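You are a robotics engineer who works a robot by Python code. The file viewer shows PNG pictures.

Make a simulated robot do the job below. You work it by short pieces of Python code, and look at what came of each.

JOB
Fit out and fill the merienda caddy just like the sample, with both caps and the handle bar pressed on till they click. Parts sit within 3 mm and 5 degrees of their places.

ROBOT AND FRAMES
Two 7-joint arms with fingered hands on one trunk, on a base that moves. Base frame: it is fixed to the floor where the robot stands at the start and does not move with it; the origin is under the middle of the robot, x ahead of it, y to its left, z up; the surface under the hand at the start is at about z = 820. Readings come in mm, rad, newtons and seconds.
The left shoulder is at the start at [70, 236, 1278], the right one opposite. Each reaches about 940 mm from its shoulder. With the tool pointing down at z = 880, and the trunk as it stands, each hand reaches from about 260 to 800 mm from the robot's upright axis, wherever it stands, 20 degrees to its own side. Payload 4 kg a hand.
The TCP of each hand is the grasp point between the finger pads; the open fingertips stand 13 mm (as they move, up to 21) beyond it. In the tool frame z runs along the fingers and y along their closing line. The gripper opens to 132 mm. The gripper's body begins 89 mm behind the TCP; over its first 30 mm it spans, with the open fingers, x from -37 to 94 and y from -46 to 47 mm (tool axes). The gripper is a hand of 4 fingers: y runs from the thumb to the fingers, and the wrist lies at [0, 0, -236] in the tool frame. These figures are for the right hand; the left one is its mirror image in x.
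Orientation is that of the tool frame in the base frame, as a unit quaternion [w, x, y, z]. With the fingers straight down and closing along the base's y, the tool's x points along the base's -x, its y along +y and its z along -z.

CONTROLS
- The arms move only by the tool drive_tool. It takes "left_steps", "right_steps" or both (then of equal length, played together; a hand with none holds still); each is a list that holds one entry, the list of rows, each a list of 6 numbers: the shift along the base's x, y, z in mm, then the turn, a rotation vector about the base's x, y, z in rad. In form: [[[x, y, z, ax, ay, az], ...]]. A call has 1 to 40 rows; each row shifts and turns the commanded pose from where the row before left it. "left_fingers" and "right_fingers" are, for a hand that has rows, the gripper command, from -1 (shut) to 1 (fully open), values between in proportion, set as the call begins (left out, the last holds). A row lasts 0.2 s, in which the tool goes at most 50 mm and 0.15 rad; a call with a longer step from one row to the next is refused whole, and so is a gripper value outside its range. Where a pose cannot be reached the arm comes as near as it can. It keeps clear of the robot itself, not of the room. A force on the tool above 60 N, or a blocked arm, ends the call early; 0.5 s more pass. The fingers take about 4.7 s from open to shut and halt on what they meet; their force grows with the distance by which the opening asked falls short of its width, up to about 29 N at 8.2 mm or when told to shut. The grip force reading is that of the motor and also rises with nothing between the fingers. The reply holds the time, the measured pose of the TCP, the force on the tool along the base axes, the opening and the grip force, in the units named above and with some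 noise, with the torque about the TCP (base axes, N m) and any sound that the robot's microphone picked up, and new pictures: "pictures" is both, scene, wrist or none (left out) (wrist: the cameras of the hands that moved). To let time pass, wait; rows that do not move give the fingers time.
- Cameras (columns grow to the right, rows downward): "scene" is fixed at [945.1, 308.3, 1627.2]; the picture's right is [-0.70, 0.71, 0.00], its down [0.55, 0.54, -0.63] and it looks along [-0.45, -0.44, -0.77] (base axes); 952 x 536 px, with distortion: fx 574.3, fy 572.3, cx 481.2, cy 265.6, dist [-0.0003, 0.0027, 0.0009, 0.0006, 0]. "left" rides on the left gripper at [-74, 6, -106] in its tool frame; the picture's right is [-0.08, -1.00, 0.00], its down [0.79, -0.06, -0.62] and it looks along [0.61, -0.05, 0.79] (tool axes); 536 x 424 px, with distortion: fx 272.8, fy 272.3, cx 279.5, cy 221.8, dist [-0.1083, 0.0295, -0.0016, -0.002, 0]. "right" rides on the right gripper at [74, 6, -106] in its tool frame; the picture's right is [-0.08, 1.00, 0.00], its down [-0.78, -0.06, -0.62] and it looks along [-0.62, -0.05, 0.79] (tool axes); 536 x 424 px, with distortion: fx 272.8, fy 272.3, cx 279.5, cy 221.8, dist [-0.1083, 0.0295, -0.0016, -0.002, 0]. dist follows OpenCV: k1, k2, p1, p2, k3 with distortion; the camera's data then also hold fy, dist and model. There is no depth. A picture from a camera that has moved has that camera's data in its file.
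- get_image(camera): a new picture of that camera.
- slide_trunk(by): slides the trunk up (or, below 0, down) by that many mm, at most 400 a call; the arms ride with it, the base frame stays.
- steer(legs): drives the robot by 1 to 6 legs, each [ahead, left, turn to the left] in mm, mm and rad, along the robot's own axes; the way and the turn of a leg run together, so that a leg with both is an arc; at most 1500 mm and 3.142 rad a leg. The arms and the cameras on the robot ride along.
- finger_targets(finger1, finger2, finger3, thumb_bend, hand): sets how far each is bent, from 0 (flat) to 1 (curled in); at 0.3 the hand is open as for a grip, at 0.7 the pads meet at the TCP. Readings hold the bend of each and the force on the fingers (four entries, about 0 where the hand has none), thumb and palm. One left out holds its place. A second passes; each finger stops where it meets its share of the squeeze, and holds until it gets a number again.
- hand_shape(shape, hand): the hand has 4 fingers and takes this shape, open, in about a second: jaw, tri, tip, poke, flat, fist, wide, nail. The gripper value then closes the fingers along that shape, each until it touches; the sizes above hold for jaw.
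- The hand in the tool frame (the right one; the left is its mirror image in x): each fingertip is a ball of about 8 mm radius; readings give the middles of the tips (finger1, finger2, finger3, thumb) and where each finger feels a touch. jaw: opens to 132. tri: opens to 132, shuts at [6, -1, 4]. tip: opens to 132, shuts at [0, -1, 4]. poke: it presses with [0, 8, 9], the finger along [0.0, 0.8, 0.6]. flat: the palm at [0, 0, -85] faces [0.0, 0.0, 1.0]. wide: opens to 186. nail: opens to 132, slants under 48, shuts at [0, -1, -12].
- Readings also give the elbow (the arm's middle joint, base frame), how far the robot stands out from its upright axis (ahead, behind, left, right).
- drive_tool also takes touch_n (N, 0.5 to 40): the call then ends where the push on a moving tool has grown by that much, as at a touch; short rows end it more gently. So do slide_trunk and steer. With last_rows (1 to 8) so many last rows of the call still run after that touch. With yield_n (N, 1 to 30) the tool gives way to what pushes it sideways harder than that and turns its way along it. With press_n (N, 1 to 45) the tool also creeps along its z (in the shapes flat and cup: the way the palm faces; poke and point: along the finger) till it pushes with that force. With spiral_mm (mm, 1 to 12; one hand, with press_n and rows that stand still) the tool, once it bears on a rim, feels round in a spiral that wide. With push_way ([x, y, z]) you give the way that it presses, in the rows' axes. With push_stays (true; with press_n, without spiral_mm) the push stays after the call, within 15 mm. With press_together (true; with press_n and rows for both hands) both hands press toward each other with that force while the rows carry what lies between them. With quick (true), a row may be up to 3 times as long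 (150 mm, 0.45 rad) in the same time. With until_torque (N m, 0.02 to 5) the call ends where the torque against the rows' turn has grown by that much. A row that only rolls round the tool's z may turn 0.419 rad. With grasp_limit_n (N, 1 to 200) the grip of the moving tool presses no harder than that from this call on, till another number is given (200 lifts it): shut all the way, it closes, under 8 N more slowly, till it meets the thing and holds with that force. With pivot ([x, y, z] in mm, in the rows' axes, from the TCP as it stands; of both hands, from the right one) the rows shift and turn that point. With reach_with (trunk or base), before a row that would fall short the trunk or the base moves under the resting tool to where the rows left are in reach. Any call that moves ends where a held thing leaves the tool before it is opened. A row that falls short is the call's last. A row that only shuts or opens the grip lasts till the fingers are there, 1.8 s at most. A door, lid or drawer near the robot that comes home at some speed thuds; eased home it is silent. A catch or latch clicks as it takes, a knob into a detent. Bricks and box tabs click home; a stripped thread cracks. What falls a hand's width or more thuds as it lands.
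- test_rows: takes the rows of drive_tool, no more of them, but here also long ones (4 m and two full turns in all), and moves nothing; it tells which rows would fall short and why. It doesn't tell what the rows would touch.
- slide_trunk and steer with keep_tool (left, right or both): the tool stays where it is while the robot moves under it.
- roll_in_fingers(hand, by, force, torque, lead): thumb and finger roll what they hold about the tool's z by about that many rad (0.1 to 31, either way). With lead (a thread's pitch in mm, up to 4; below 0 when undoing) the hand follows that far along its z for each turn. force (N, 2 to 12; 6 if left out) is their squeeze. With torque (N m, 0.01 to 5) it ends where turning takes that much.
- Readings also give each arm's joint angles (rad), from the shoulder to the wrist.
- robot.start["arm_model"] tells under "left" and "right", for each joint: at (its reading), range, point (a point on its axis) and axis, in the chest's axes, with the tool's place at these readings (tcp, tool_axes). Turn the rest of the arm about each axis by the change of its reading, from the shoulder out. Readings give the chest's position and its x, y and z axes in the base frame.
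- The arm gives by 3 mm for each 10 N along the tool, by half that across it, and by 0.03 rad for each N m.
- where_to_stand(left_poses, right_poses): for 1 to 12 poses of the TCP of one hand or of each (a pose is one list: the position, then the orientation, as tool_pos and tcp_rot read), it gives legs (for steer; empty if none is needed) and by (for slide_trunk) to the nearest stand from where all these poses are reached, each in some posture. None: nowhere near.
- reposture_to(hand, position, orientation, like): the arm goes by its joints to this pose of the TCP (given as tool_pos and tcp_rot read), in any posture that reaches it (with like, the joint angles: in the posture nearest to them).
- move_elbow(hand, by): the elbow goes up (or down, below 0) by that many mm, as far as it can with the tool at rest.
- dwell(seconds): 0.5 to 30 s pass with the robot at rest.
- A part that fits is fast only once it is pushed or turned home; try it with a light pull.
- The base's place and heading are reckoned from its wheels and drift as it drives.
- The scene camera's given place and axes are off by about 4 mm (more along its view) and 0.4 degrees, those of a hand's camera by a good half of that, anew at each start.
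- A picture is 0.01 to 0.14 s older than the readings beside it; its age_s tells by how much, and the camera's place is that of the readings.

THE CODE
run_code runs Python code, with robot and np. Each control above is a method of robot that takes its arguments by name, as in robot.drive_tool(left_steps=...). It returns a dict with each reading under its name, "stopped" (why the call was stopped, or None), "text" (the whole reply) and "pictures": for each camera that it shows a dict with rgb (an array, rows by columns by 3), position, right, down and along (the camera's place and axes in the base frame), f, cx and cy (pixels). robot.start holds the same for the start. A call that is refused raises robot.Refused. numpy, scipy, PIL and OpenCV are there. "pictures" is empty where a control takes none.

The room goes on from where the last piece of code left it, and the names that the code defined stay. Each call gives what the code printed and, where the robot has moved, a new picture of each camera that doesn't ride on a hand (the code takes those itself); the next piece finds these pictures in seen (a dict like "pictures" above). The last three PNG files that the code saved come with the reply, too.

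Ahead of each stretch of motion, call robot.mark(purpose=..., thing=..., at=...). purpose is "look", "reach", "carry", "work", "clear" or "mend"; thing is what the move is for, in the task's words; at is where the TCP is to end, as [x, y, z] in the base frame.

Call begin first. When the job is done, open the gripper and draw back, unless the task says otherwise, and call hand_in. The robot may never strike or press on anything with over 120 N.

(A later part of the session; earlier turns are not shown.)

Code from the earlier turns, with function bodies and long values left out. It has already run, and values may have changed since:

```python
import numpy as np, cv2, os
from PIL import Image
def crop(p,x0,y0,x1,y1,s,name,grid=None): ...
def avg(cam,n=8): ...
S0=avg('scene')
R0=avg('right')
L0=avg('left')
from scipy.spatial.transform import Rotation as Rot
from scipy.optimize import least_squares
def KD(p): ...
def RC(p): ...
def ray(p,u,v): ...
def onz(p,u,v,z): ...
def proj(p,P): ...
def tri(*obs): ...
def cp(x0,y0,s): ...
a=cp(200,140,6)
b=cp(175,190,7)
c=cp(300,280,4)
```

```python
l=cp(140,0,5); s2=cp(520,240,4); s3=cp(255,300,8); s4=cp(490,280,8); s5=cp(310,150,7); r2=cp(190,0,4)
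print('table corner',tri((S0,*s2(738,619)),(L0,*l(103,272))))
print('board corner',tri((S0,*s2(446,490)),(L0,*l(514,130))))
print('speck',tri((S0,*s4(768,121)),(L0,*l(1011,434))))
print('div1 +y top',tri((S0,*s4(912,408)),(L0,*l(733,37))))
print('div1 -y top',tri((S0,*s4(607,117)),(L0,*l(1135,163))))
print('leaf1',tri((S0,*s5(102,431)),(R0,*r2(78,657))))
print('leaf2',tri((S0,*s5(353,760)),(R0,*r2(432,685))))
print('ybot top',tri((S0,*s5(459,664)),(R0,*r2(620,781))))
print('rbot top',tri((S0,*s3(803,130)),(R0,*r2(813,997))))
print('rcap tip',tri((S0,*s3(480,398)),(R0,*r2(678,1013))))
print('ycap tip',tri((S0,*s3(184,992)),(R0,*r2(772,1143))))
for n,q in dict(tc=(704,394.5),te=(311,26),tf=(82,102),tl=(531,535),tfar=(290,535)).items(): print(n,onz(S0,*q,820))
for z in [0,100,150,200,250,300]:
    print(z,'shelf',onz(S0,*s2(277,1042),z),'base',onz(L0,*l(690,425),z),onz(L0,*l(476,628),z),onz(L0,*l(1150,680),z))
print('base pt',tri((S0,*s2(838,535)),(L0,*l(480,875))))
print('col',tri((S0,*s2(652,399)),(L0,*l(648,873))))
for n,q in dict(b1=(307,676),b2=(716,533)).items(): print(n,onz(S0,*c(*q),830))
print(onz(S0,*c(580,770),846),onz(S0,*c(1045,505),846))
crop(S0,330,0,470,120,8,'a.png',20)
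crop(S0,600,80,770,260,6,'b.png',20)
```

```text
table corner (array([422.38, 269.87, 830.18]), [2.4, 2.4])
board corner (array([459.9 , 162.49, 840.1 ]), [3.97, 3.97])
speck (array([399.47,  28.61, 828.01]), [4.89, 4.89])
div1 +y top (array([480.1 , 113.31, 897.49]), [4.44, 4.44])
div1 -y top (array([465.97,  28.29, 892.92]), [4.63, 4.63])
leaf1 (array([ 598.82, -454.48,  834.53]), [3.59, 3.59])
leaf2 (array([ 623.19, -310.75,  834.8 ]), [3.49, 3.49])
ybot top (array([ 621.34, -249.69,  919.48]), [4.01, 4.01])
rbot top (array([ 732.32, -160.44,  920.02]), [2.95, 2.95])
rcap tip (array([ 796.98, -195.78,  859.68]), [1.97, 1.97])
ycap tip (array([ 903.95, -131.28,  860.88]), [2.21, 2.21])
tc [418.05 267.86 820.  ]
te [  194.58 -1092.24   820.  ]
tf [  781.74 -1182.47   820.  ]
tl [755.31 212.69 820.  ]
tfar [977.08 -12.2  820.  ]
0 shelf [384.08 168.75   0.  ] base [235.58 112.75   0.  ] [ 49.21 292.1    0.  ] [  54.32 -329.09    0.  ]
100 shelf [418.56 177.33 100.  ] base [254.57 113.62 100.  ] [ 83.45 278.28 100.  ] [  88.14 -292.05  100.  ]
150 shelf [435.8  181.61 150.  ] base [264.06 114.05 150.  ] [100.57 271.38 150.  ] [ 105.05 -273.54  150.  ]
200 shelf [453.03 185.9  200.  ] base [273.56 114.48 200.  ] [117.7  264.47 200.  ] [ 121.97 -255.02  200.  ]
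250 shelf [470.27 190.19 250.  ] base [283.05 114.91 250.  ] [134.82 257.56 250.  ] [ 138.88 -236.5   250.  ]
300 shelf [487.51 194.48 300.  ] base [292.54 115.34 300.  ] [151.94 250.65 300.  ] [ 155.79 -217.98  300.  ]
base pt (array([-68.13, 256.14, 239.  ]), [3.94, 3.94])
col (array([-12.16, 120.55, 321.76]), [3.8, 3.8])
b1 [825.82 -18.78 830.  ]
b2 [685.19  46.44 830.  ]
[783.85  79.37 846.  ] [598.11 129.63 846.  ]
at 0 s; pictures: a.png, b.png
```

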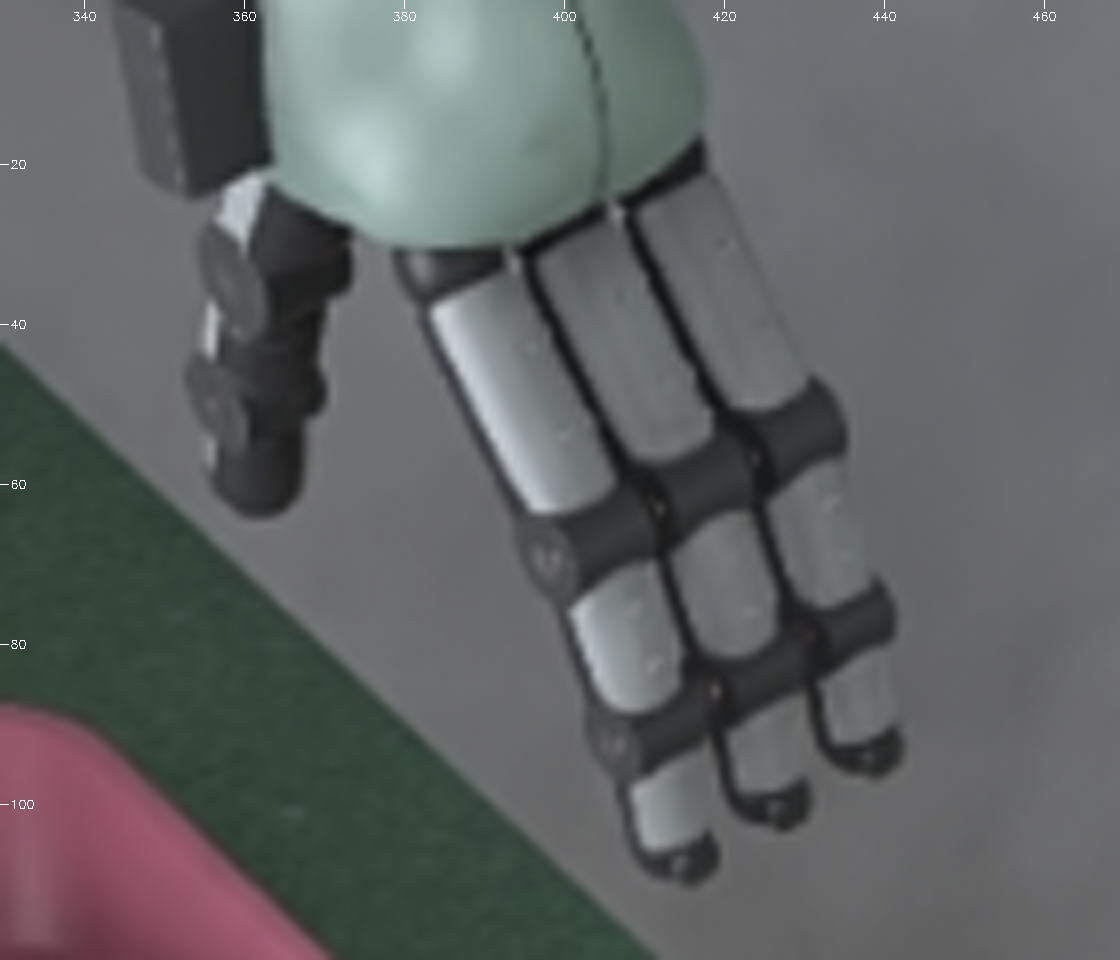

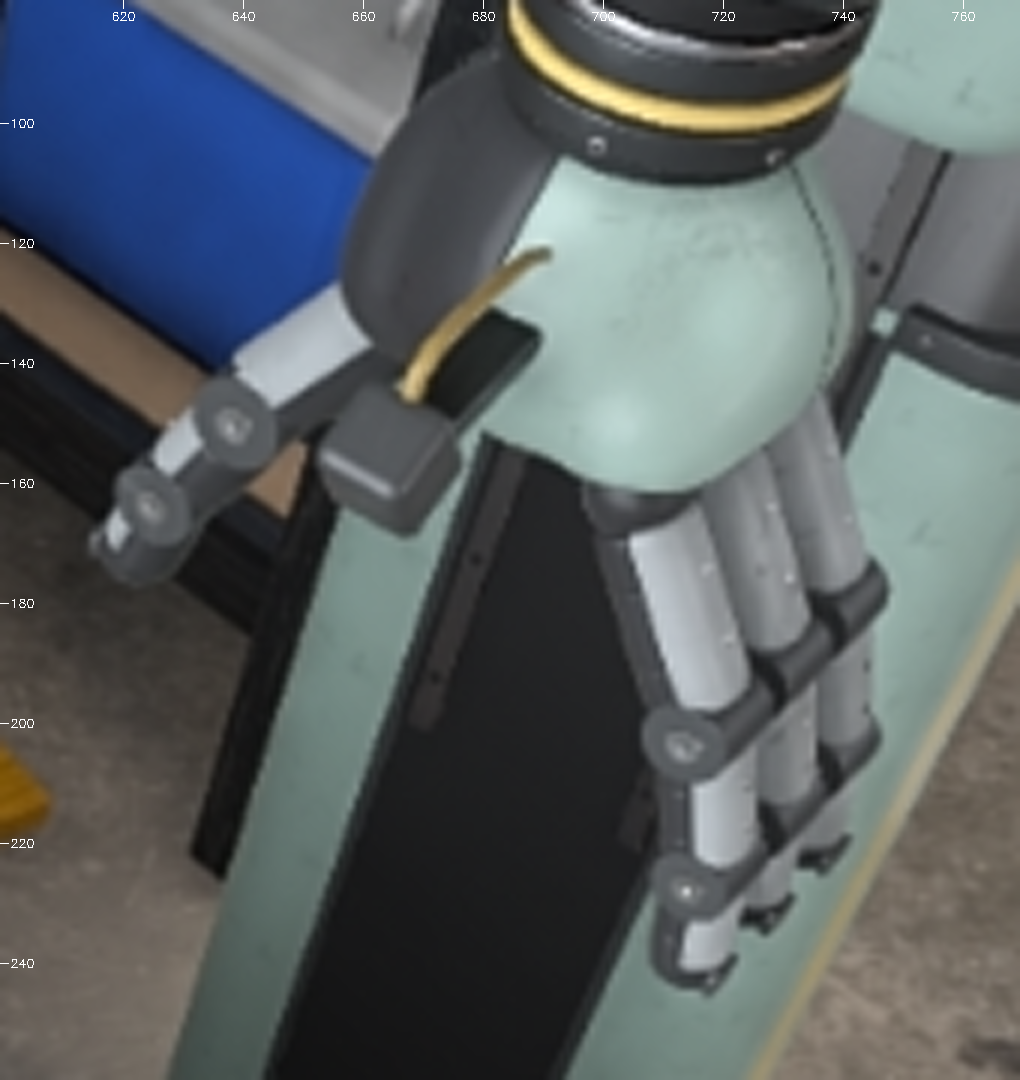

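```python
def qR(q): return Rot.from_quat([q[1],q[2],q[3],q[0]]).as_matrix()
def Rq(R):
    q=Rot.from_matrix(R).as_quat(); return [float(q[3]),float(q[0]),float(q[1]),float(q[2])]
r=robot.get_image(camera='right'); print(r.keys()); print(r['text'])
h1=cp(330,0,8);h2=cp(600,80,6)
st=robot.start
for hand,obs in dict(right=[h1(855,735),h1(762,788),h1(667,843),h1(258,478)],left=[h2(690,952),None,None,h2(137,548)]).items():
    R=qR(st[hand+'_tcp_rot']);P=np.array(st[hand+'_tool_pos'])
    for t,o in zip(st[hand+'_fingertips'],obs):
        print(hand,P+R@t,proj(S0,P+R@t),o)
crop(R0,40,170,220,424,4,'a.png',20)
crop(R0,380,110,536,424,4,'b.png',20)
```

```text
dict_keys(['stopped', 'text', 'taken', 'pictures'])
taken
right [ 460.39 -251.7  1129.85] [[441.81  93.07]] (436.375, 91.375)
right [ 482.79 -251.5  1130.3 ] [[430.69  99.19]] (424.75, 98.0)
right [ 506.59 -251.8  1130.55] [[418.35 105.84]] (412.875, 104.875)
right [ 483.69 -400.4  1130.4 ] [[366.93  60.56]] (361.75, 59.25)
left [ 416.39  190.4  1110.85] [[720.25 241.6 ]] (714.5, 238.16666666666666)
left [ 393.69  191.   1109.6 ] [[729.94 232.68]] None
left [ 370.99  190.8  1110.05] [[739.21 222.76]] None
left [ 394.39   40.4  1110.7 ] [[627.83 174.15]] (622.3333333333334, 170.83333333333331)
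at 0 s; pictures: a.png, b.png
```

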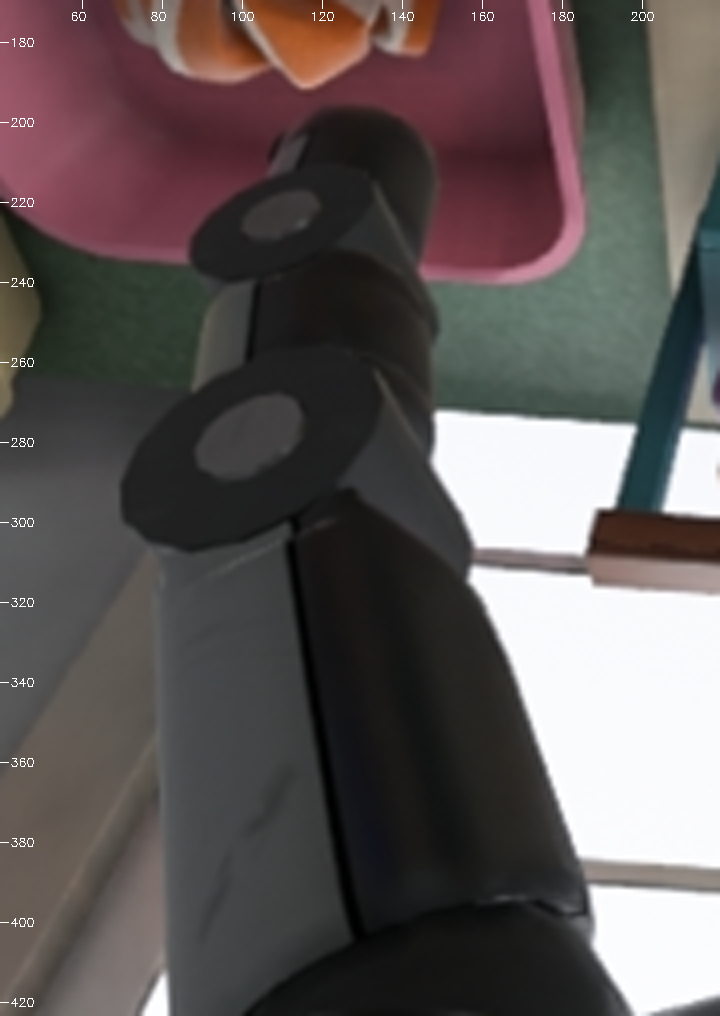

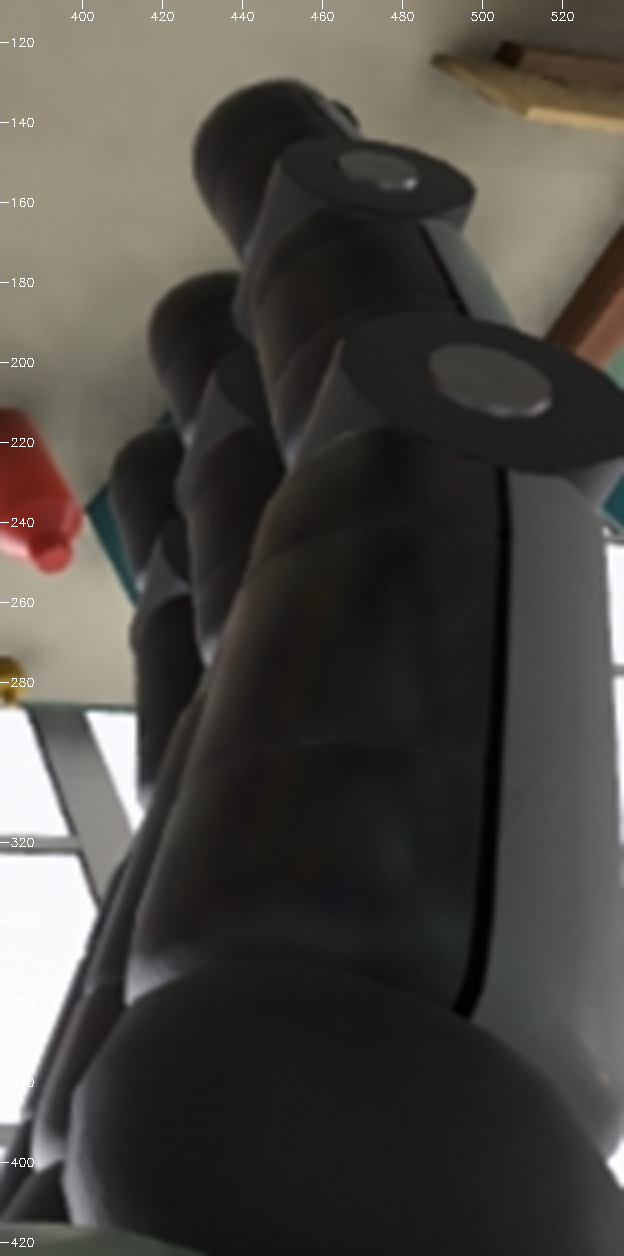

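```python
S0['cam']='scene';R0['cam']='right';L0['cam']='left'
for p in (S0,R0,L0): p['ep']=0
def corr(p,d):
    q=dict(p);M=RC(p)
    M2=Rot.from_rotvec(d[3:]).as_matrix().T@M
    q['position']=np.array(p['position'])+M.T@d[:3];q['right'],q['down'],q['along']=M2
    return q
PTS={
 'tc':[(S0,s2(738,619)),(L0,l(103,272))],
 'bc':[(S0,s2(446,490)),(L0,l(514,130))],
 'speck':[(S0,s4(768,121)),(L0,l(1011,434))],
 'd1a':[(S0,s4(912,408)),(L0,l(733,37))],
 'leaf1':[(S0,s5(102,431)),(R0,r2(78,657))],
 'leaf2':[(S0,s5(353,760)),(R0,r2(432,685))],
 'ybt':[(S0,s5(459,664)),(R0,r2(620,781))],
 'rbt':[(S0,s3(803,130)),(R0,r2(813,997))],
 'rct':[(S0,s3(480,398)),(R0,r2(678,1013))],
 'yct':[(S0,s3(184,992)),(R0,r2(772,1143))],
 'sb':[(S0,a(778,878)),(R0,b(927,141))],
 'st1':[(S0,a(725,722)),(R0,b(945,313))],
 'st2':[(S0,a(499,406)),(R0,b(278,262))],
 'bar1':[(S0,a(490,538)),(R0,b(1056,885))],
 'bar2':[(S0,a(410,572)),(R0,b(1040,937))],
 'bar3':[(S0,a(192,110)),(R0,b(82,828))],
 'bar4':[(S0,a(122,135)),(R0,b(92,883))],
}
KN=[]
for hand,obs in dict(right=[h1(855,735),h1(762,788),h1(667,843),h1(258,478)],left=[h2(690,952),None,None,h2(137,548)]).items():
    R=qR(st[hand+'_tcp_rot']);P=np.array(st[hand+'_tool_pos'])
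    for t,o in zip(st[hand+'_fingertips'],obs):
        if o: KN.append((S0,P+R@t,o,0.8))
R=qR(st['right_tcp_rot']);P=np.array(st['right_tool_pos'])
print(proj(R0,[P+R@np.array(t) for t in [[23,74,5],[0,74,5],[-23,74,5],[0,-76,4]]]))
cams=['scene','right','left']
def BA():
    names=list(PTS)
    X0=np.concatenate([np.zeros(18)]+[tri(*[(p,*o) for p,o in PTS[n]])[0] for n in names])
    def f(x):
        d={c_:x[6*i:6*i+6] for i,c_ in enumerate(cams)}
        res=[d['scene']/np.array([3,3,5,.006,.006,.006]),d['right']/np.array([1.5,1.5,2.5,.003,.003,.003]),d['left']/np.array([1.5,1.5,2.5,.003,.003,.003])]
        cc={id(p):corr(p,d[p['cam']]) for p in (S0,R0,L0)}
        Z={}
        for i,n in enumerate(names):
            X=x[18+3*i:21+3*i];Z[n]=X[2]
            for p,o in PTS[n]: res.append((proj(cc[id(p)],X)[0]-o)/0.5)
        for p,X,o,s in KN: res.append((proj(cc[id(p)],X)[0]-o)/s)
        res.append(np.array([Z['tc']-Z['speck'],Z['bc']-Z['sb'],Z['leaf1']-1-Z['sb'],Z['leaf2']-1-Z['sb'],Z['ybt']-Z['rbt'],Z['st1']-Z['st2'],Z['bar1']-Z['bar3'],Z['bar2']-Z['bar4']])/0.5)
        res.append([(Z['tc']-820)/3])
        return np.concatenate(res)
    s=least_squares(f,X0,x_scale='jac')
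    print('cost',s.cost,len(s.fun)-len(X0))
    return {c_:s.x[6*i:6*i+6] for i,c_ in enumerate(cams)},{n:s.x[18+3*i:21+3*i] for i,n in enumerate(names)}
CAL,W=BA()
for k,v in CAL.items(): print(k,v[:3],np.degrees(v[3:]))
for k,v in W.items(): print(k,v)
S=corr(S0,CAL['scene']);Rr=corr(R0,CAL['right']);Ll=corr(L0,CAL['left'])
def ontoolx(p,uv,hand,x,rd=st):
    R=qR(rd[hand+'_tcp_rot']);P=np.array(rd[hand+'_tool_pos'])
    o,d=ray(p,*uv);o=R.T@(o-P);d=R.T@d
    return o+d*(x-o[0])/d[0]
f1=cp(40,170,4);f2=cp(380,110,4)
print('thumb dip',ontoolx(Rr,f1(280,213),'right',10),'pip',ontoolx(Rr,f1(250,435),'right',11))
print('f dip',ontoolx(Rr,f2(378,171),'right',33),'pip',ontoolx(Rr,f2(490,380),'right',34))
print('L f dip',ontoolx(S,h2(687,890),'left',-33),'pip',ontoolx(S,h2(681,745),'left',-34),'mcp',ontoolx(S,h2(630,490),'left',-23))
print('L t dip',ontoolx(S,h2(148,507),'left',-10),'pip',ontoolx(S,h2(232,425),'left',-11))
```

```text
[[446.78 151.04]
 [433.72 194.89]
 [422.47 230.71]
 [134.   215.19]]
cost 13.37204767042664 38
scene [ 2.29  0.21 -2.16] [-0.2   0.27  0.36]
right [ 0.29 -0.87  2.83] [ 0.06 -0.05 -0.03]
left [ 0.65  1.1  -1.82] [-0.07 -0.03  0.07]
tc [419.52 275.9  820.98]
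bc [457.93 166.19 833.37]
speck [396.15  30.55 821.1 ]
d1a [478.71 116.4  893.27]
leaf1 [ 595.64 -450.7   834.38]
leaf2 [ 620.59 -308.14  834.09]
ybt [ 618.97 -247.62  916.75]
rbt [ 730.51 -159.07  916.76]
rct [ 795.04 -194.53  856.52]
yct [ 902.85 -130.68  857.42]
sb [ 698.71 -295.11  833.42]
st1 [ 697.8  -296.    904.17]
st2 [ 671.47 -445.29  904.06]
bar1 [ 743.89 -283.45 1025.15]
bar2 [ 763.18 -286.5  1025.49]
bar3 [ 711.73 -471.3  1025.3 ]
bar4 [ 730.08 -474.95 1025.65]
thumb dip [ 10.   -73.63 -13.47] pip [ 11.   -59.24 -45.6 ]
f dip [ 33.    68.2  -17.19] pip [ 34.    56.56 -49.16]
L f dip [-33.    70.75 -20.05] pip [-34.    58.8  -52.27] mcp [-23.    28.69 -90.24]
L t dip [-10.   -71.74 -17.37] pip [-11.   -57.3  -48.99]
at 0 s; pictures: none, as the robot has not moved
```

```python
ZB=833.3
crop(S0,325,300,490,455,7,'a.png',10)
crop(S0,435,385,575,495,8,'b.png',10)
```

```text
at 0 s; pictures: a.png, b.png
```

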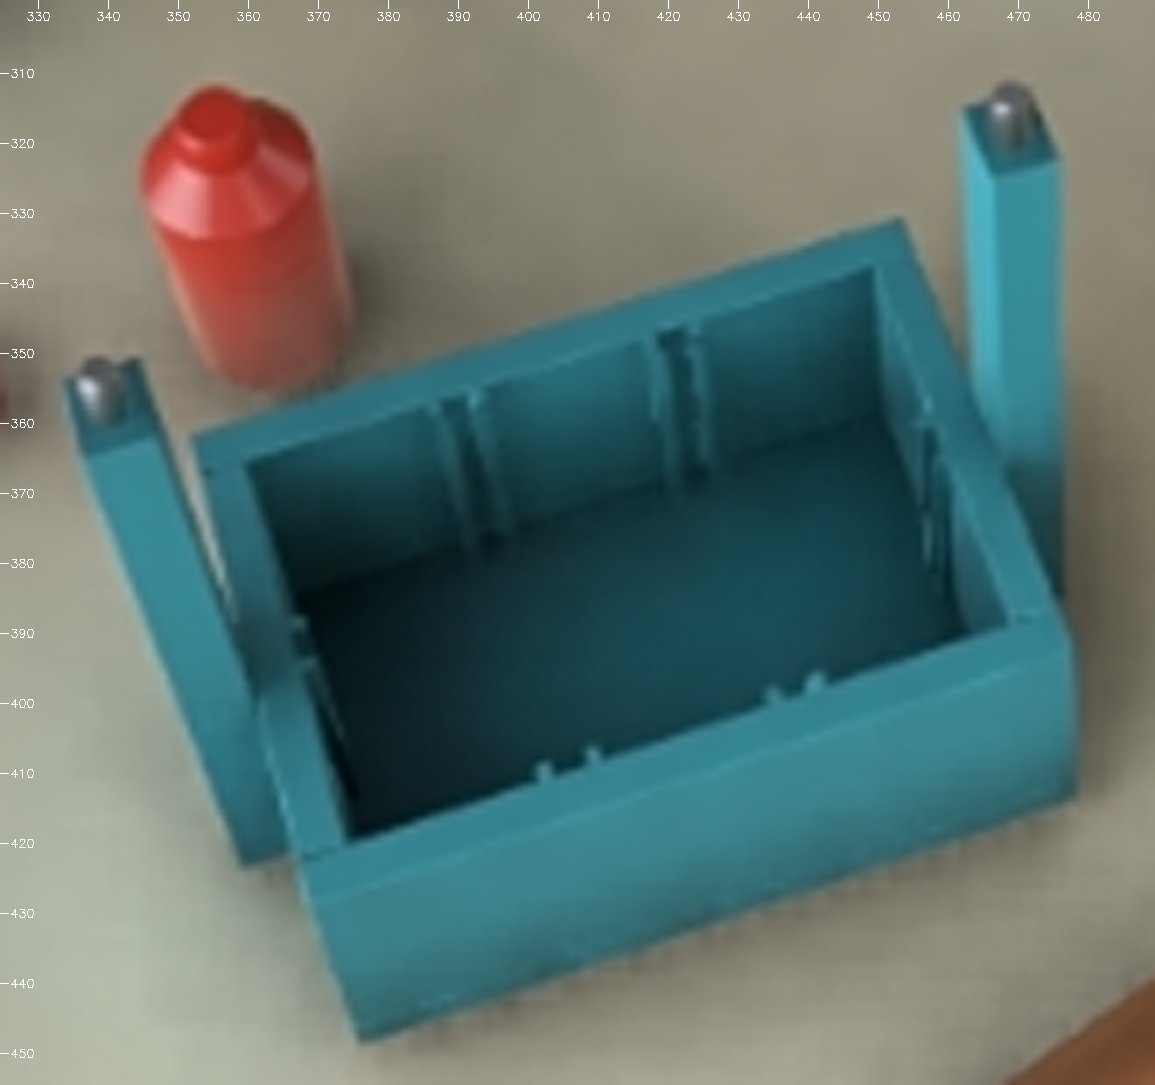

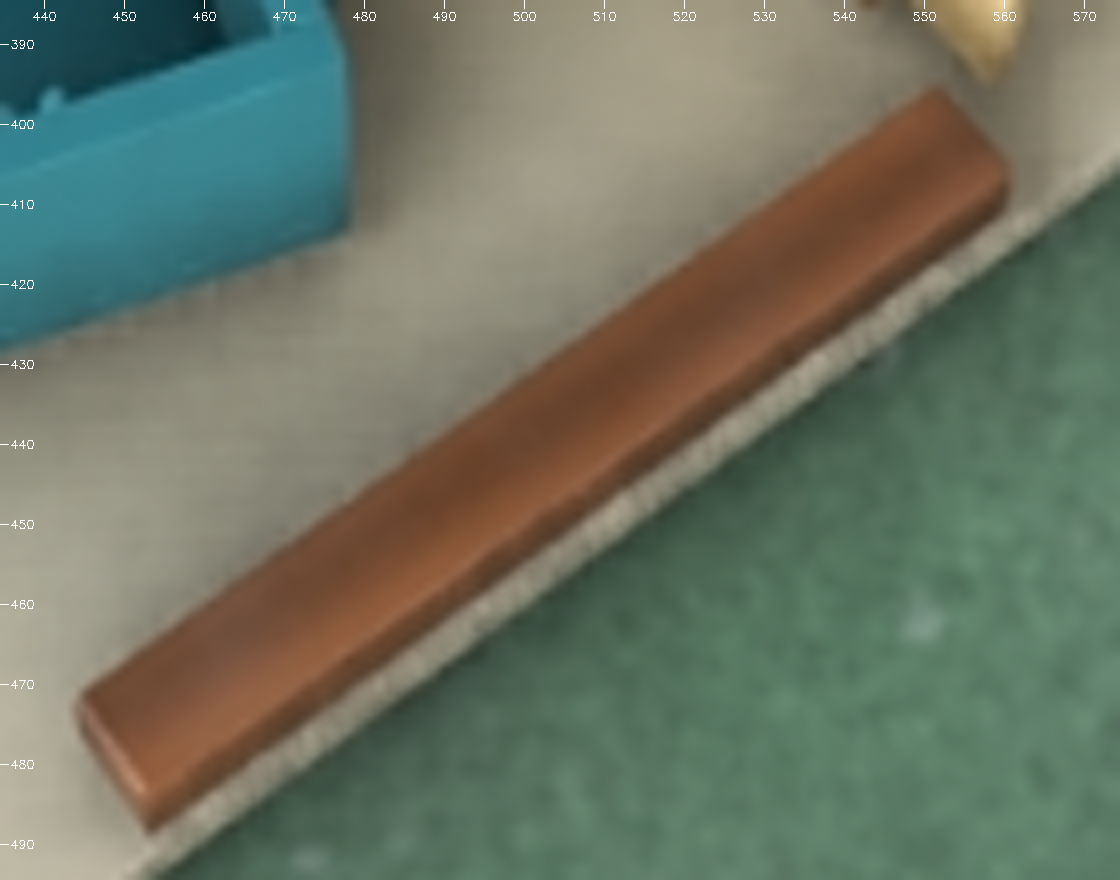

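```python
k7=cp(325,300,7);k8=cp(435,385,8)
def Rz(t): return Rot.from_rotvec([0,0,t]).as_matrix()
def cadpts(x):
    cx,cy,th,A,B,H,w,pw,pt,PH,fl=x
    L=[((A,-B,H),(190,438)),((-A,-B,H),(901,216)),((-A,B,H),(1072,645)),((A,B,H),(309,901)),
       ((A-w,-B+w,H),(247,464)),((-A+w,-B+w,H),(873,265)),((-A+w,B-w,H),(1010,624)),((A-w,B-w,H),(349,842)),
       ((A,B,0),(360,1045)),((-A,B,0),(1078,795)),
       ((A+pw,-pt,PH),(62,380)),((A,-pt,PH),(140,357)),((A,pt,PH),(158,433)),((A+pw,pt,PH),(82,458)),
       ((-A,-pt,PH),(962,106)),((-A,pt,PH),(993,178)),((-A-pw,pt,PH),(1059,157)),((A+pw,pt,0),(243,868)),
       ((-A+w,-B+w,fl),(886,412)),((A-w,-B+w,fl),(292,598))]
    return np.array([Rz(th)@p+[cx,cy,ZB] for p,_ in L]),np.array([k7(*o) for _,o in L])
s=least_squares(lambda x:(proj(S,cadpts(x)[0])-cadpts(x)[1]).ravel(),[733,-38,-.44,76,53,70,9,14,8,172,10])
print(s.x,np.degrees(s.x[2]),np.abs(s.fun).max(),s.fun.std())
CX=s.x.copy()
def tocad(P): return Rz(-CX[2])@(np.array(P)-[CX[0],CX[1],ZB])
for q in [(545,768),(593,753),(772,692),(818,678),(436,408),(478,395),(652,340),(694,327),(298,622),(308,663),(925,408)]:
    print(q,[tocad(onz(S,*k7(*q),ZB+h)) for h in (66,70)])
print('pegs',tocad(onz(S,*k7(97,378),ZB+CX[9]+10)),tocad(onz(S,*k7(1010,101),ZB+CX[9]+10)))
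for z in (14,16,18):
  T=[onz(S,*k8(*q),ZB+z) for q in [(76,700),(936,86),(1011,165),(148,800)]]
  print(T,[np.linalg.norm(T[i]-T[i-1]) for i in range(4)],np.mean(T,0),np.degrees(np.arctan2(*(T[0]-T[1])[1::-1])))
for z in (56,58,60,62):
  for n,q in dict(d1=[(607,117),(912,408)],d2=[(415,242),(715,541)],dl=[(141,280),(597,775)]).items():
    T=[onz(S,*s4(*o),ZB+z) for o in q];print(z,n,T,np.linalg.norm(T[0]-T[1]),np.mean(T,0),np.degrees(np.arctan2(*(T[1]-T[0])[1::-1])))
print('bottoms',onz(S,*s4(556,922),ZB),onz(S,*s4(677,703),ZB),onz(S,*s4(126,455),ZB+3))
for z in (70,75,80):print('tab',onz(S,*s4(320,424),ZB+z),onz(S,*s4(413,518),ZB+z))
print(onz(Ll,*l(733,37),ZB+60),onz(Ll,*l(1135,163),ZB+60),onz(Ll,*l(935,98),ZB+60))
```

```text
[732.83 -27.28  -0.45  77.14  53.47  68.88   9.85  13.88   8.38 172.77   8.9 ] -25.62052385795676 0.6175145773702866 0.2425926378332962
(545, 768) [array([27.84, 40.73, 66.  ]), array([27.93, 42.68, 70.  ])]
(593, 753) [array([18.25, 40.93, 66.  ]), array([18.39, 42.88, 70.  ])]
(772, 692) [array([-18.29,  40.66,  66.  ]), array([-17.94,  42.61,  70.  ])]
(818, 678) [array([-27.69,  40.93,  66.  ]), array([-27.29,  42.88,  70.  ])]
(436, 408) [array([ 27.84, -44.34,  66.  ]), array([ 27.93, -41.92,  70.  ])]
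(478, 395) [array([ 18.91, -44.32,  66.  ]), array([ 19.05, -41.9 ,  70.  ])]
(652, 340) [array([-18.61, -44.51,  66.  ]), array([-18.26, -42.1 ,  70.  ])]
(694, 327) [array([-27.76, -44.5 ,  66.  ]), array([-27.36, -42.08,  70.  ])]
(298, 622) [array([65.72, -6.47, 66.  ]), array([65.6 , -4.26, 70.  ])]
(308, 663) [array([65.9 ,  2.96, 66.  ]), array([65.78,  5.12, 70.  ])]
(925, 408) [array([-66.98,  -9.35,  66.  ]), array([-66.37,  -7.12,  70.  ])]
pegs [ 84.57  -0.09 182.77] [-84.42   0.01 182.77]
[array([784.2 ,  84.76, 847.3 ]), array([595.23, 116.61, 847.3 ]), array([597.84, 136.53, 847.3 ]), array([787.32, 105.5 , 847.3 ])] [np.float64(20.969272641349118), np.float64(191.6336069289839), np.float64(20.090687482990894), np.float64(192.00863101936835)] [691.15 110.85 847.3 ] -9.564742472259255
[array([784.61,  85.34, 849.3 ]), array([596.12, 117.1 , 849.3 ]), array([598.72, 136.97, 849.3 ]), array([787.72, 106.02, 849.3 ])] [np.float64(20.91560451670363), np.float64(191.1431456488607), np.float64(20.03926798273012), np.float64(191.5172099138867)] [691.79 111.36 849.3 ] -9.564742472259253
[array([785.02,  85.92, 851.3 ]), array([597.02, 117.6 , 851.3 ]), array([599.61, 137.42, 851.3 ]), array([788.13, 106.55, 851.3 ])] [np.float64(20.86193639205812), np.float64(190.6526843687376), np.float64(19.98784848246931), np.float64(191.02578880840525)] [692.44 111.87 851.3 ] -9.564742472259244
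56 d1 [array([463.  ,  30.29, 889.3 ]), array([476.33, 114.96, 889.3 ])] 85.71397659261903 [469.66  72.63 889.3 ] 81.05323997628756
56 d2 [array([512.73,  22.5 , 889.3 ]), array([525.5 , 106.25, 889.3 ])] 84.7208474657849 [519.12  64.37 889.3 ] 81.33139144062828
56 dl [array([556.54,  -9.79, 889.3 ]), array([578.66, 121.13, 889.3 ])] 132.77382063319828 [567.6   55.67 889.3 ] 80.40997250446328
58 d1 [array([464.3 ,  31.05, 891.3 ]), array([477.6 , 115.49, 891.3 ])] 85.48214248969276 [470.95  73.27 891.3 ] 81.05323997628759
58 d2 [array([513.9 ,  23.28, 891.3 ]), array([526.64, 106.8 , 891.3 ])] 84.49169951988175 [520.27  65.04 891.3 ] 81.33139144062835
58 dl [array([557.59,  -8.92, 891.3 ]), array([579.65, 121.64, 891.3 ])] 132.41470184274837 [568.62  56.36 891.3 ] 80.40997250446328
60 d1 [array([465.6 ,  31.81, 893.3 ]), array([478.86, 116.02, 893.3 ])] 85.2503083867665 [472.23  73.92 893.3 ] 81.05323997628751
60 d2 [array([515.07,  24.06, 893.3 ]), array([527.77, 107.36, 893.3 ])] 84.26255157397868 [521.42  65.71 893.3 ] 81.33139144062837
60 dl [array([558.64,  -8.05, 893.3 ]), array([580.64, 122.16, 893.3 ])] 132.0555830522985 [569.64  57.05 893.3 ] 80.40997250446334
62 d1 [array([466.91,  32.57, 895.3 ]), array([480.13, 116.55, 895.3 ])] 85.01847428384028 [473.52  74.56 895.3 ] 81.0532399762875
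62 d2 [array([516.24,  24.84, 895.3 ]), array([528.9 , 107.91, 895.3 ])] 84.03340362807559 [522.57  66.37 895.3 ] 81.33139144062838
62 dl [array([559.68,  -7.19, 895.3 ]), array([581.62, 122.67, 895.3 ])] 131.6964642618485 [570.65  57.74 895.3 ] 80.40997250446338
bottoms [580.46 120.7  833.3 ] [527.87 108.05 833.3 ] [562.3   -6.13 836.3 ]
tab [564.57  41.95 903.3 ] [568.03  67.5  903.3 ]
tab [567.19  43.81 908.3 ] [570.63  69.18 908.3 ]
tab [569.8   45.66 913.3 ] [573.22  70.86 913.3 ]
[478.65 116.58 893.3 ] [465.    31.79 893.3 ] [472.01  75.09 893.3 ]
at 0 s; pictures: none, as the robot has not moved
```

```python
AM=robot.start['arm_model']
def rotv(ax,t):
    K=np.array([[0,-ax[2],ax[1]],[ax[2],0,-ax[0]],[-ax[1],ax[0],0]]);return np.eye(3)+np.sin(t)*K+(1-np.cos(t))*K@K
_AM={h:dict(at=np.array(m['at']),pt=np.array(m['point']),ax=np.array(m['axis'])/np.linalg.norm(m['axis'],axis=1)[:,None],tcp=np.array(m['tcp']),T=np.array(m['tool_axes']).T,rg=np.array(m['range'])) for h,m in AM.items()}
def FK(h,q):
    m=_AM[h];R=np.eye(3);t=np.zeros(3);P=[];A=[]
    for i in range(7):
        P.append(R@m['pt'][i]+t);A.append(R@m['ax'][i])
        Ri=rotv(m['ax'][i],q[i]-m['at'][i]);t=t+R@(m['pt'][i]-Ri@m['pt'][i]);R=R@Ri
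    return R@m['tcp']+t,R@m['T'],np.array(P),np.array(A)
def IK(h,p,R,base,q0=None,it=80,mar=0.03):
    # base=(x,y,heading,chest z)
    m=_AM[h];B=Rz(base[2]);o=np.array([base[0],base[1],base[3]])+B@[4.4,-0.7,0]
    pl=B.T@(np.array(p)-o);Rl=B.T@R
    q=m['at'].copy() if q0 is None else np.array(q0,float)
    lo=m['rg'][:,0]+mar;hi=m['rg'][:,1]-mar;mid=(lo+hi)/2
    for k in range(it):
        t,T,P,A=FK(h,q)
        e=np.r_[(pl-t)/300,Rot.from_matrix(Rl@T.T).as_rotvec()]
        if np.linalg.norm(e)<1e-3 and k>6: break
        J=np.r_[np.cross(A,t-P).T/300,A.T]
        n=np.linalg.norm(e); e=e*min(1,0.4/n)
        w=np.ones(7)
        for _ in range(2):
            Jw=J*w;Ji=Jw.T@np.linalg.inv(Jw@Jw.T+1e-3*np.eye(6))
            g=-((q-mid)/((hi-lo)/2))**5*0.2*(1 if k<it-15 else 0)*w
            dq=Ji@e+(np.eye(7)-Ji@Jw)@g
            bad=((q+dq<lo)&(q<=lo+1e-6))|((q+dq>hi)&(q>=hi-1e-6))
            if not bad.any():break
            w[bad]=0
        q=np.clip(q+dq,lo,hi)
    t,T,P,A=FK(h,q)
    return q,np.linalg.norm(pl-t)+300*np.linalg.norm(Rot.from_matrix(Rl@T.T).as_rotvec()),P@B.T+o
D0=np.diag([-1.,1,-1])
def down(yaw): return Rz(np.radians(yaw))@D0
for h in ['right','left']:
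    P=_AM[h]['pt'];print(h,[np.linalg.norm(P[i]-P[j]) for i,j in [(1,3),(3,4),(4,5),(1,5)]],np.linalg.norm(P[5]-_AM[h]['tcp']))
for cz in (1278,1200,1120):
  for z in (845,900,1020):
    out=[]
    for y in (-400,-236,-100,0,100):
        q=None;best=None
        for x in range(500,900,10):
            q,e,_=IK('right',[x,y,z],down(0),(0,0,0,cz),q,it=40)
            if e<1.5: best=x
            elif best: break
        out.append(best)
    print(cz,z,out)
poses=[[472,74,885]+Rq(down(81)),[570,57,905]+Rq(down(81)),[754,-37,895]+Rq(down(64.4)),[733,-27,1030]+Rq(down(-25.6)),[619,-248,890]+Rq(down(0)),[903,-131,847]+Rq(down(0)),[691,111,846]+Rq(down(-9.5)),[754,-37,1040]+Rq(down(64.4))]
print(robot.where_to_stand(right_poses=poses)['text'])
print(robot.where_to_stand(right_poses=poses[:5]+poses[6:])['text'])
```

```text
right [np.float64(348.7832708144128), np.float64(281.8667060864053), np.float64(78.48649565371102), np.float64(428.69047108607396)] 236.30366057257768
left [np.float64(348.7889619813104), np.float64(281.9786162105205), np.float64(78.4297137569684), np.float64(349.38594705568795)] 236.40359557333304
1278 845 [530, None, None, None, None]
1278 900 [590, None, None, None, None]
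1278 1020 [630, 560, None, None, None]
1200 845 [600, 510, None, None, None]
1200 900 [620, 550, None, None, None]
1200 1020 [630, 560, None, None, 600]
1120 845 [630, 560, None, None, None]
1120 900 [640, 570, None, None, 610]
1120 1020 [580, 520, None, None, 590]
legs: [[75.0, 0.0, 0.0], [0.0, 0.0, 0.524]]
by: -100.0
legs: [[75.0, 75.0, 0.0], [0.0, 0.0, 0.262]]
by: -100.0
at 0 s; pictures: scene
```

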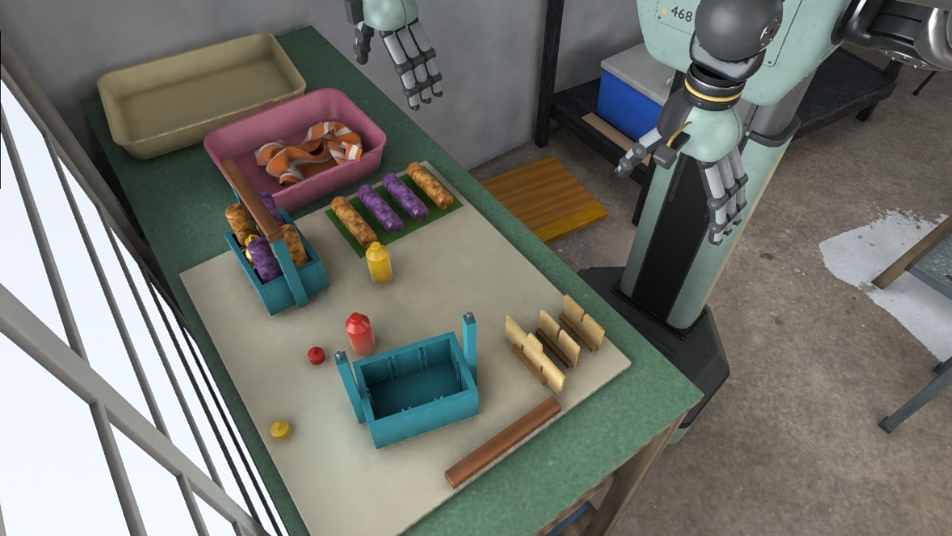

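```python
def IK(h,p,R,base,q0=None,mar=0.03,wm=0.003,wq=0.002):
    m=_AM[h];B=Rz(base[2]);o=np.array([base[0],base[1],base[3]])+B@[4.4,-0.7,0]
    pl=B.T@(np.array(p)-o);Rl=B.T@R
    lo=m['rg'][:,0]+mar;hi=m['rg'][:,1]-mar;mid=(lo+hi)/2;hw=(hi-lo)/2
    q0=np.clip(m['at'] if q0 is None else np.array(q0,float),lo+1e-4,hi-1e-4)
    def f(q):
        t,T,P,A=FK(h,q);return np.r_[(t-pl)/300,Rot.from_matrix(T@Rl.T).as_rotvec(),wm*((q-mid)/hw)**3,wq*(q-q0)]
    def J(q):
        t,T,P,A=FK(h,q);return np.r_[np.cross(A,t-P).T/300,A.T,np.diag(wm*3*((q-mid)/hw)**2/hw),wq*np.eye(7)]
    s=least_squares(f,q0,J,bounds=(lo,hi),max_nfev=60,ftol=1e-5,xtol=1e-5)
    q=s.x;t,T,P,A=FK(h,q)
    return q,np.linalg.norm(pl-t)+300*np.linalg.norm(Rot.from_matrix(Rl@T.T).as_rotvec()),P@B.T+o
import time;t0=time.time()
for cz in (1278,1150):
  for z in (845,1020):
    out=[]
    for y in (-400,-236,0):
        q=None;best=None
        for x in range(500,900,20):
            q,e,_=IK('right',[x,y,z],down(0),(0,0,0,cz),q)
            if e<1.5: best=(x,q.copy())
            elif best: break
        print(cz,z,y,best)
print(time.time()-t0)
```

```text
1278 845 -400 (520, array([-1.12,  2.46,  0.31,  1.65, -0.59,  0.28,  0.89]))
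1278 845 -236 None
1278 845 0 None
1278 1020 -400 (620, array([-1.01,  2.54,  0.58,  1.29, -1.06,  0.61,  0.61]))
1278 1020 -236 (560, array([-1.08,  2.54,  0.97,  1.68, -1.23,  0.37,  1.01]))
1278 1020 0 None
1150 845 -400 (620, array([-1.09,  2.54,  0.56,  1.29, -0.97,  0.57,  0.66]))
1150 845 -236 (540, array([-1.09,  2.54,  0.86,  1.77, -1.08,  0.31,  1.1 ]))
1150 845 0 None
1150 1020 -400 (600, array([-0.83,  2.54,  0.68,  1.24, -1.4 ,  0.69,  0.42]))
1150 1020 -236 (540, array([-0.85,  2.54,  1.04,  1.68, -1.44,  0.56,  0.95]))
1150 1020 0 None
1.2053742408752441
at 0 s; pictures: none, as the robot has not moved
```

```python
rng=np.random.default_rng(0)
def IKall(h,p,R,base,n=12):
    rg=_AM[h]['rg'];out=[]
    for i in range(n):
        q,e,P=IK(h,p,R,base,rng.uniform(rg[:,0],rg[:,1]),wq=0)
        if e<1.5 and not any(np.abs(q-o[0]).max()<0.3 for o in out): out.append((q,P[3]))
    return out
for h,p in [('right',[483,-326,1135]),('right',[650,-236,880]),('right',[720,-236,880]),('right',[600,0,880]),('right',[450,-100,880]),('right',[650,-236,1040]),('left',[650,236,880]),('left',[600,0,880])]:
    print(h,p)
    for q,el in IKall(h,p,down(0),(0,0,0,1278)): print('   ',q,el)
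def rows_to(P0,R0_,P1,R1_,n=1):
    rv=Rot.from_matrix(R1_@R0_.T).as_rotvec();d=np.array(P1,float)-P0
    return [list(map(float,np.r_[d/n,rv/n]))]*n
print(robot.test_rows(right_steps=[rows_to(st['right_tool_pos'],D0,[650,-236,1000],D0)])['text'])
print(robot.test_rows(right_steps=[rows_to(st['right_tool_pos'],D0,[600,-100,1000],D0)])['text'])
print(robot.test_rows(left_steps=[rows_to(st['left_tool_pos'],D0,[650,0,1000],D0)])['text'])
```

```text
right [483, -326, 1135]
    [ 2.54  0.82 -2.4   1.91 -1.34  0.56  0.89] [ 232.02 -473.9  1475.38]
    [-0.48  2.43  0.54  1.94 -1.15  0.63  0.94] [ 219.86 -450.72 1508.8 ]
right [650, -236, 880]
    [ 1.77 -0.33  2.39  1.16  0.93  0.46  2.24] [ 403.99 -144.   1323.6 ]
    [ 0.64  0.02 -0.05  1.29  0.13 -1.93 -1.66] [ 303.79 -240.43 1019.46]
    [ 1.65  0.39 -2.11  1.08 -1.15  0.3   0.73] [ 401.95 -343.16 1290.98]
right [720, -236, 880]
    [ 1.58  0.06 -2.54  0.5  -0.98  0.81  0.7 ] [ 418.43 -237.55 1255.41]
    [ 1.57 -0.05  2.54  0.49  0.98  0.81  2.45] [ 418.4  -234.45 1254.77]
    [ 0.92  0.01  0.09  0.8  -0.43 -1.73 -1.22] [ 366.22 -243.25 1093.97]
right [600, 0, 880]
    [ 1.65 -0.03 -2.09  1.09 -1.14  0.31  1.16] [ 416.89 -198.07 1293.17]
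right [450, -100, 880]
    [ 1.75  0.4  -2.09  1.93 -1.09  0.    1.49] [ 398.38 -345.5  1323.33]
right [650, -236, 1040]
    [ 2.11 -0.31  2.48  1.27  1.    0.7   2.21] [ 371.63 -149.04 1431.81]
    [ 2.03  0.36 -2.3   1.22 -1.19  0.59  0.81] [ 377.75 -336.17 1409.28]
left [650, 236, 880]
    [ 0.65  0.05 -0.13  1.28  0.33 -1.94  1.34] [ 306.23  247.86 1021.72]
    [ 1.69  0.38 -2.18  1.11 -1.1   0.35 -2.36] [ 402.48  340.01 1299.72]
    [ 0.64 -0.01  0.04  1.29 -0.09 -1.93  1.63] [ 303.6   232.41 1019.06]
    [ 1.74 -0.35  2.31  1.14  0.99  0.42 -0.86] [ 403.46  138.93 1315.23]
left [600, 0, 880]
    [ 0.65 -0.19 -0.54  1.25  0.52 -1.95  1.62] [ 297.27  154.99 1026.05]
    [ 1.67 -0.04 -2.12  1.1  -1.11  0.33 -1.96] [ 416.45  196.61 1297.48]
right hand would fall short: row 1 (row 1: joint 1, 2 at its end (1 is at the shoulder); short by 60.0 mm and 0.0 rad; another posture of the arm reaches the last pose; with reach_with the robot looks for a place from which the rows are in reach)
right fingertips at the last pose, as now bent (base frame): [[625.0, -162.0, 995.0], [648.0, -162.0, 995.0], [671.0, -162.0, 995.0], [648.0, -311.0, 996.0]]
right hand would fall short: row 1 (row 1: joint 1, 2, 5 at its end (1 is at the shoulder); short by 116.0 mm and 0.0 rad; another posture of the arm reaches the last pose; with reach_with the robot looks for a place from which the rows are in reach)
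right fingertips at the last pose, as now bent (base frame): [[575.0, -26.0, 995.0], [598.0, -26.0, 995.0], [621.0, -26.0, 995.0], [598.0, -175.0, 996.0]]
every row is in reach
left fingertips at the last pose, as now bent (base frame): [[672.0, 74.0, 996.0], [649.0, 74.0, 996.0], [626.0, 74.0, 996.0], [649.0, -76.0, 997.0]]
at 0 s; pictures: scene
```

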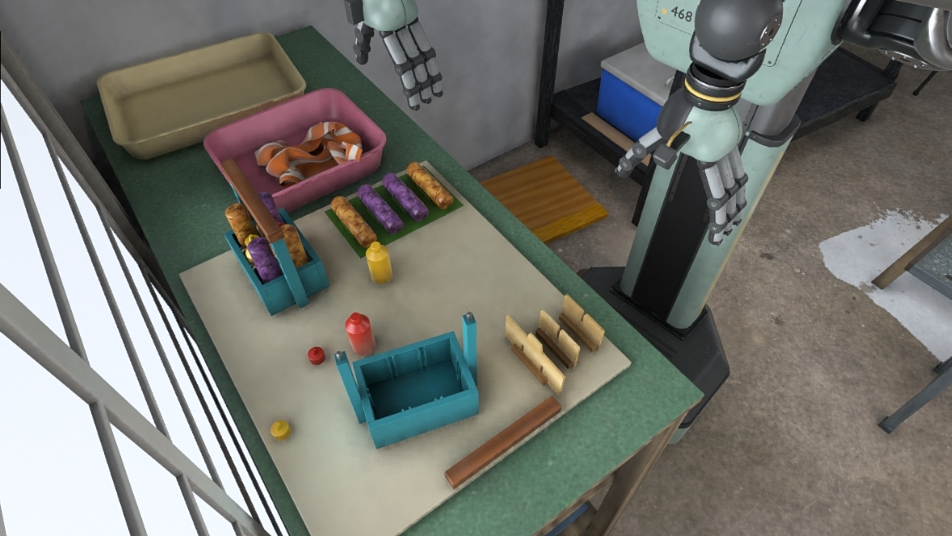

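```python
# rolls: end centres from the right camera, silhouettes from the scene camera
ends={'o1':[(59,88),(493,130)],'p1':[(68,292),(468,324)],'p2':[(78,464),(442,494)],'o2':[(84,611),(422,638)]}
wid={'o1':[(280,47),(272,174)],'p1':[(272,250),(266,366)],'p2':[(262,428),(257,531)],'o2':[(255,580),(250,672)]}
sc={'o1':(840,248),'p1':(669,328),'p2':(491,413),'o2':(306,502)}
ROLL={}
for n in ends:
    E=[onz(Rr,*r2(*e),ZB+18) for e in ends[n]]
    m=np.mean(E,0)
    o,d1=ray(Rr,*r2(*wid[n][0]));o,d2=ray(Rr,*r2(*wid[n][1]))
    print(n,E,m,np.linalg.norm(E[0]-E[1]),np.degrees(np.arctan2(*(E[1]-E[0])[1::-1])),'dia',np.arccos(d1@d2)*np.linalg.norm(m-o),'scene',onz(S,*s5(*sc[n]),ZB+18))
    ROLL[n]=m
def widthat(p,u1,u2,P):
    o,d1=ray(p,*u1);o,d2=ray(p,*u2);return 2*np.sin(np.arccos(d1@d2)/2)*np.linalg.norm(np.array(P)-o)
print('bottle dia',widthat(S,s3(720,215),s3(919,170),[730,-159,897]),'neck',widthat(S,s3(762,140),s3(845,120),[730,-159,916]))
print('cap dia',widthat(S,s3(420,440),s3(556,410),[795,-195,848]),widthat(S,s3(124,1050),s3(272,1000),[903,-131,848]))
for z in (845,847,849,851): print(z,onz(S,*s3(487,427),z),onz(S,*s3(198,1025),z))
print(onz(S,*s3(497,466),ZB),onz(S,*s3(215,1058),ZB))
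for z in (895,900,905): print(z,onz(S,*s3(820,193),z))
print('rack post',onz(S,541,147,0),'wood mat',onz(S,607,214,0),onz(S,553,156,0),'rack',onz(S,640,225,0),onz(S,865,120,0))
```

```text
o1 [array([ 403.63, -410.11,  851.3 ]), array([ 425.1 , -282.67,  851.3 ])] [ 414.37 -346.39  851.3 ] 129.24032802706287 80.43357238222184 dia 33.1616668356256 scene [ 415.64 -344.36  851.3 ]
p1 [array([ 459.47, -419.69,  851.3 ]), array([ 479.9 , -291.82,  851.3 ])] [ 469.69 -355.76  851.3 ] 129.4994182818884 80.92372473057092 dia 34.822374993744354 scene [ 470.39 -354.51  851.3 ]
p2 [array([ 514.55, -428.55,  851.3 ]), array([ 535.64, -302.48,  851.3 ])] [ 525.1  -365.51  851.3 ] 127.8313780712898 80.50136592291042 dia 34.778647244345535 scene [ 525.76 -364.21  851.3 ]
o2 [array([ 569.1 , -438.62,  851.3 ]), array([ 590.53, -312.11,  851.3 ])] [ 579.81 -375.37  851.3 ] 128.30783672583095 80.38314735507981 dia 34.3642183576546 scene [ 581.29 -373.72  851.3 ]
bottle dia 37.69465540636995 neck 15.508773831616482
cap dia 25.928907948258065 25.682779784976322
845 [ 795.56 -195.36  845.  ] [ 904.05 -130.92  845.  ]
847 [ 795.94 -194.07  847.  ] [ 904.16 -129.79  847.  ]
849 [ 796.32 -192.77  849.  ] [ 904.26 -128.66  849.  ]
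851 [ 796.7  -191.48  851.  ] [ 904.37 -127.54  851.  ]
[ 797.19 -194.19  833.3 ] [ 904.83 -129.96  833.3 ]
895 [ 730.79 -159.86  895.  ]
900 [ 732.25 -156.65  900.  ]
905 [ 733.7  -153.44  905.  ]
rack post [-669.21 -889.59   -0.  ] wood mat [-536.94 -436.63   -0.  ] [-659.13 -813.06    0.  ] rack [-577.56 -309.46    0.  ] [-1852.93    53.35     0.  ]
at 0 s; pictures: none, as the robot has not moved
```

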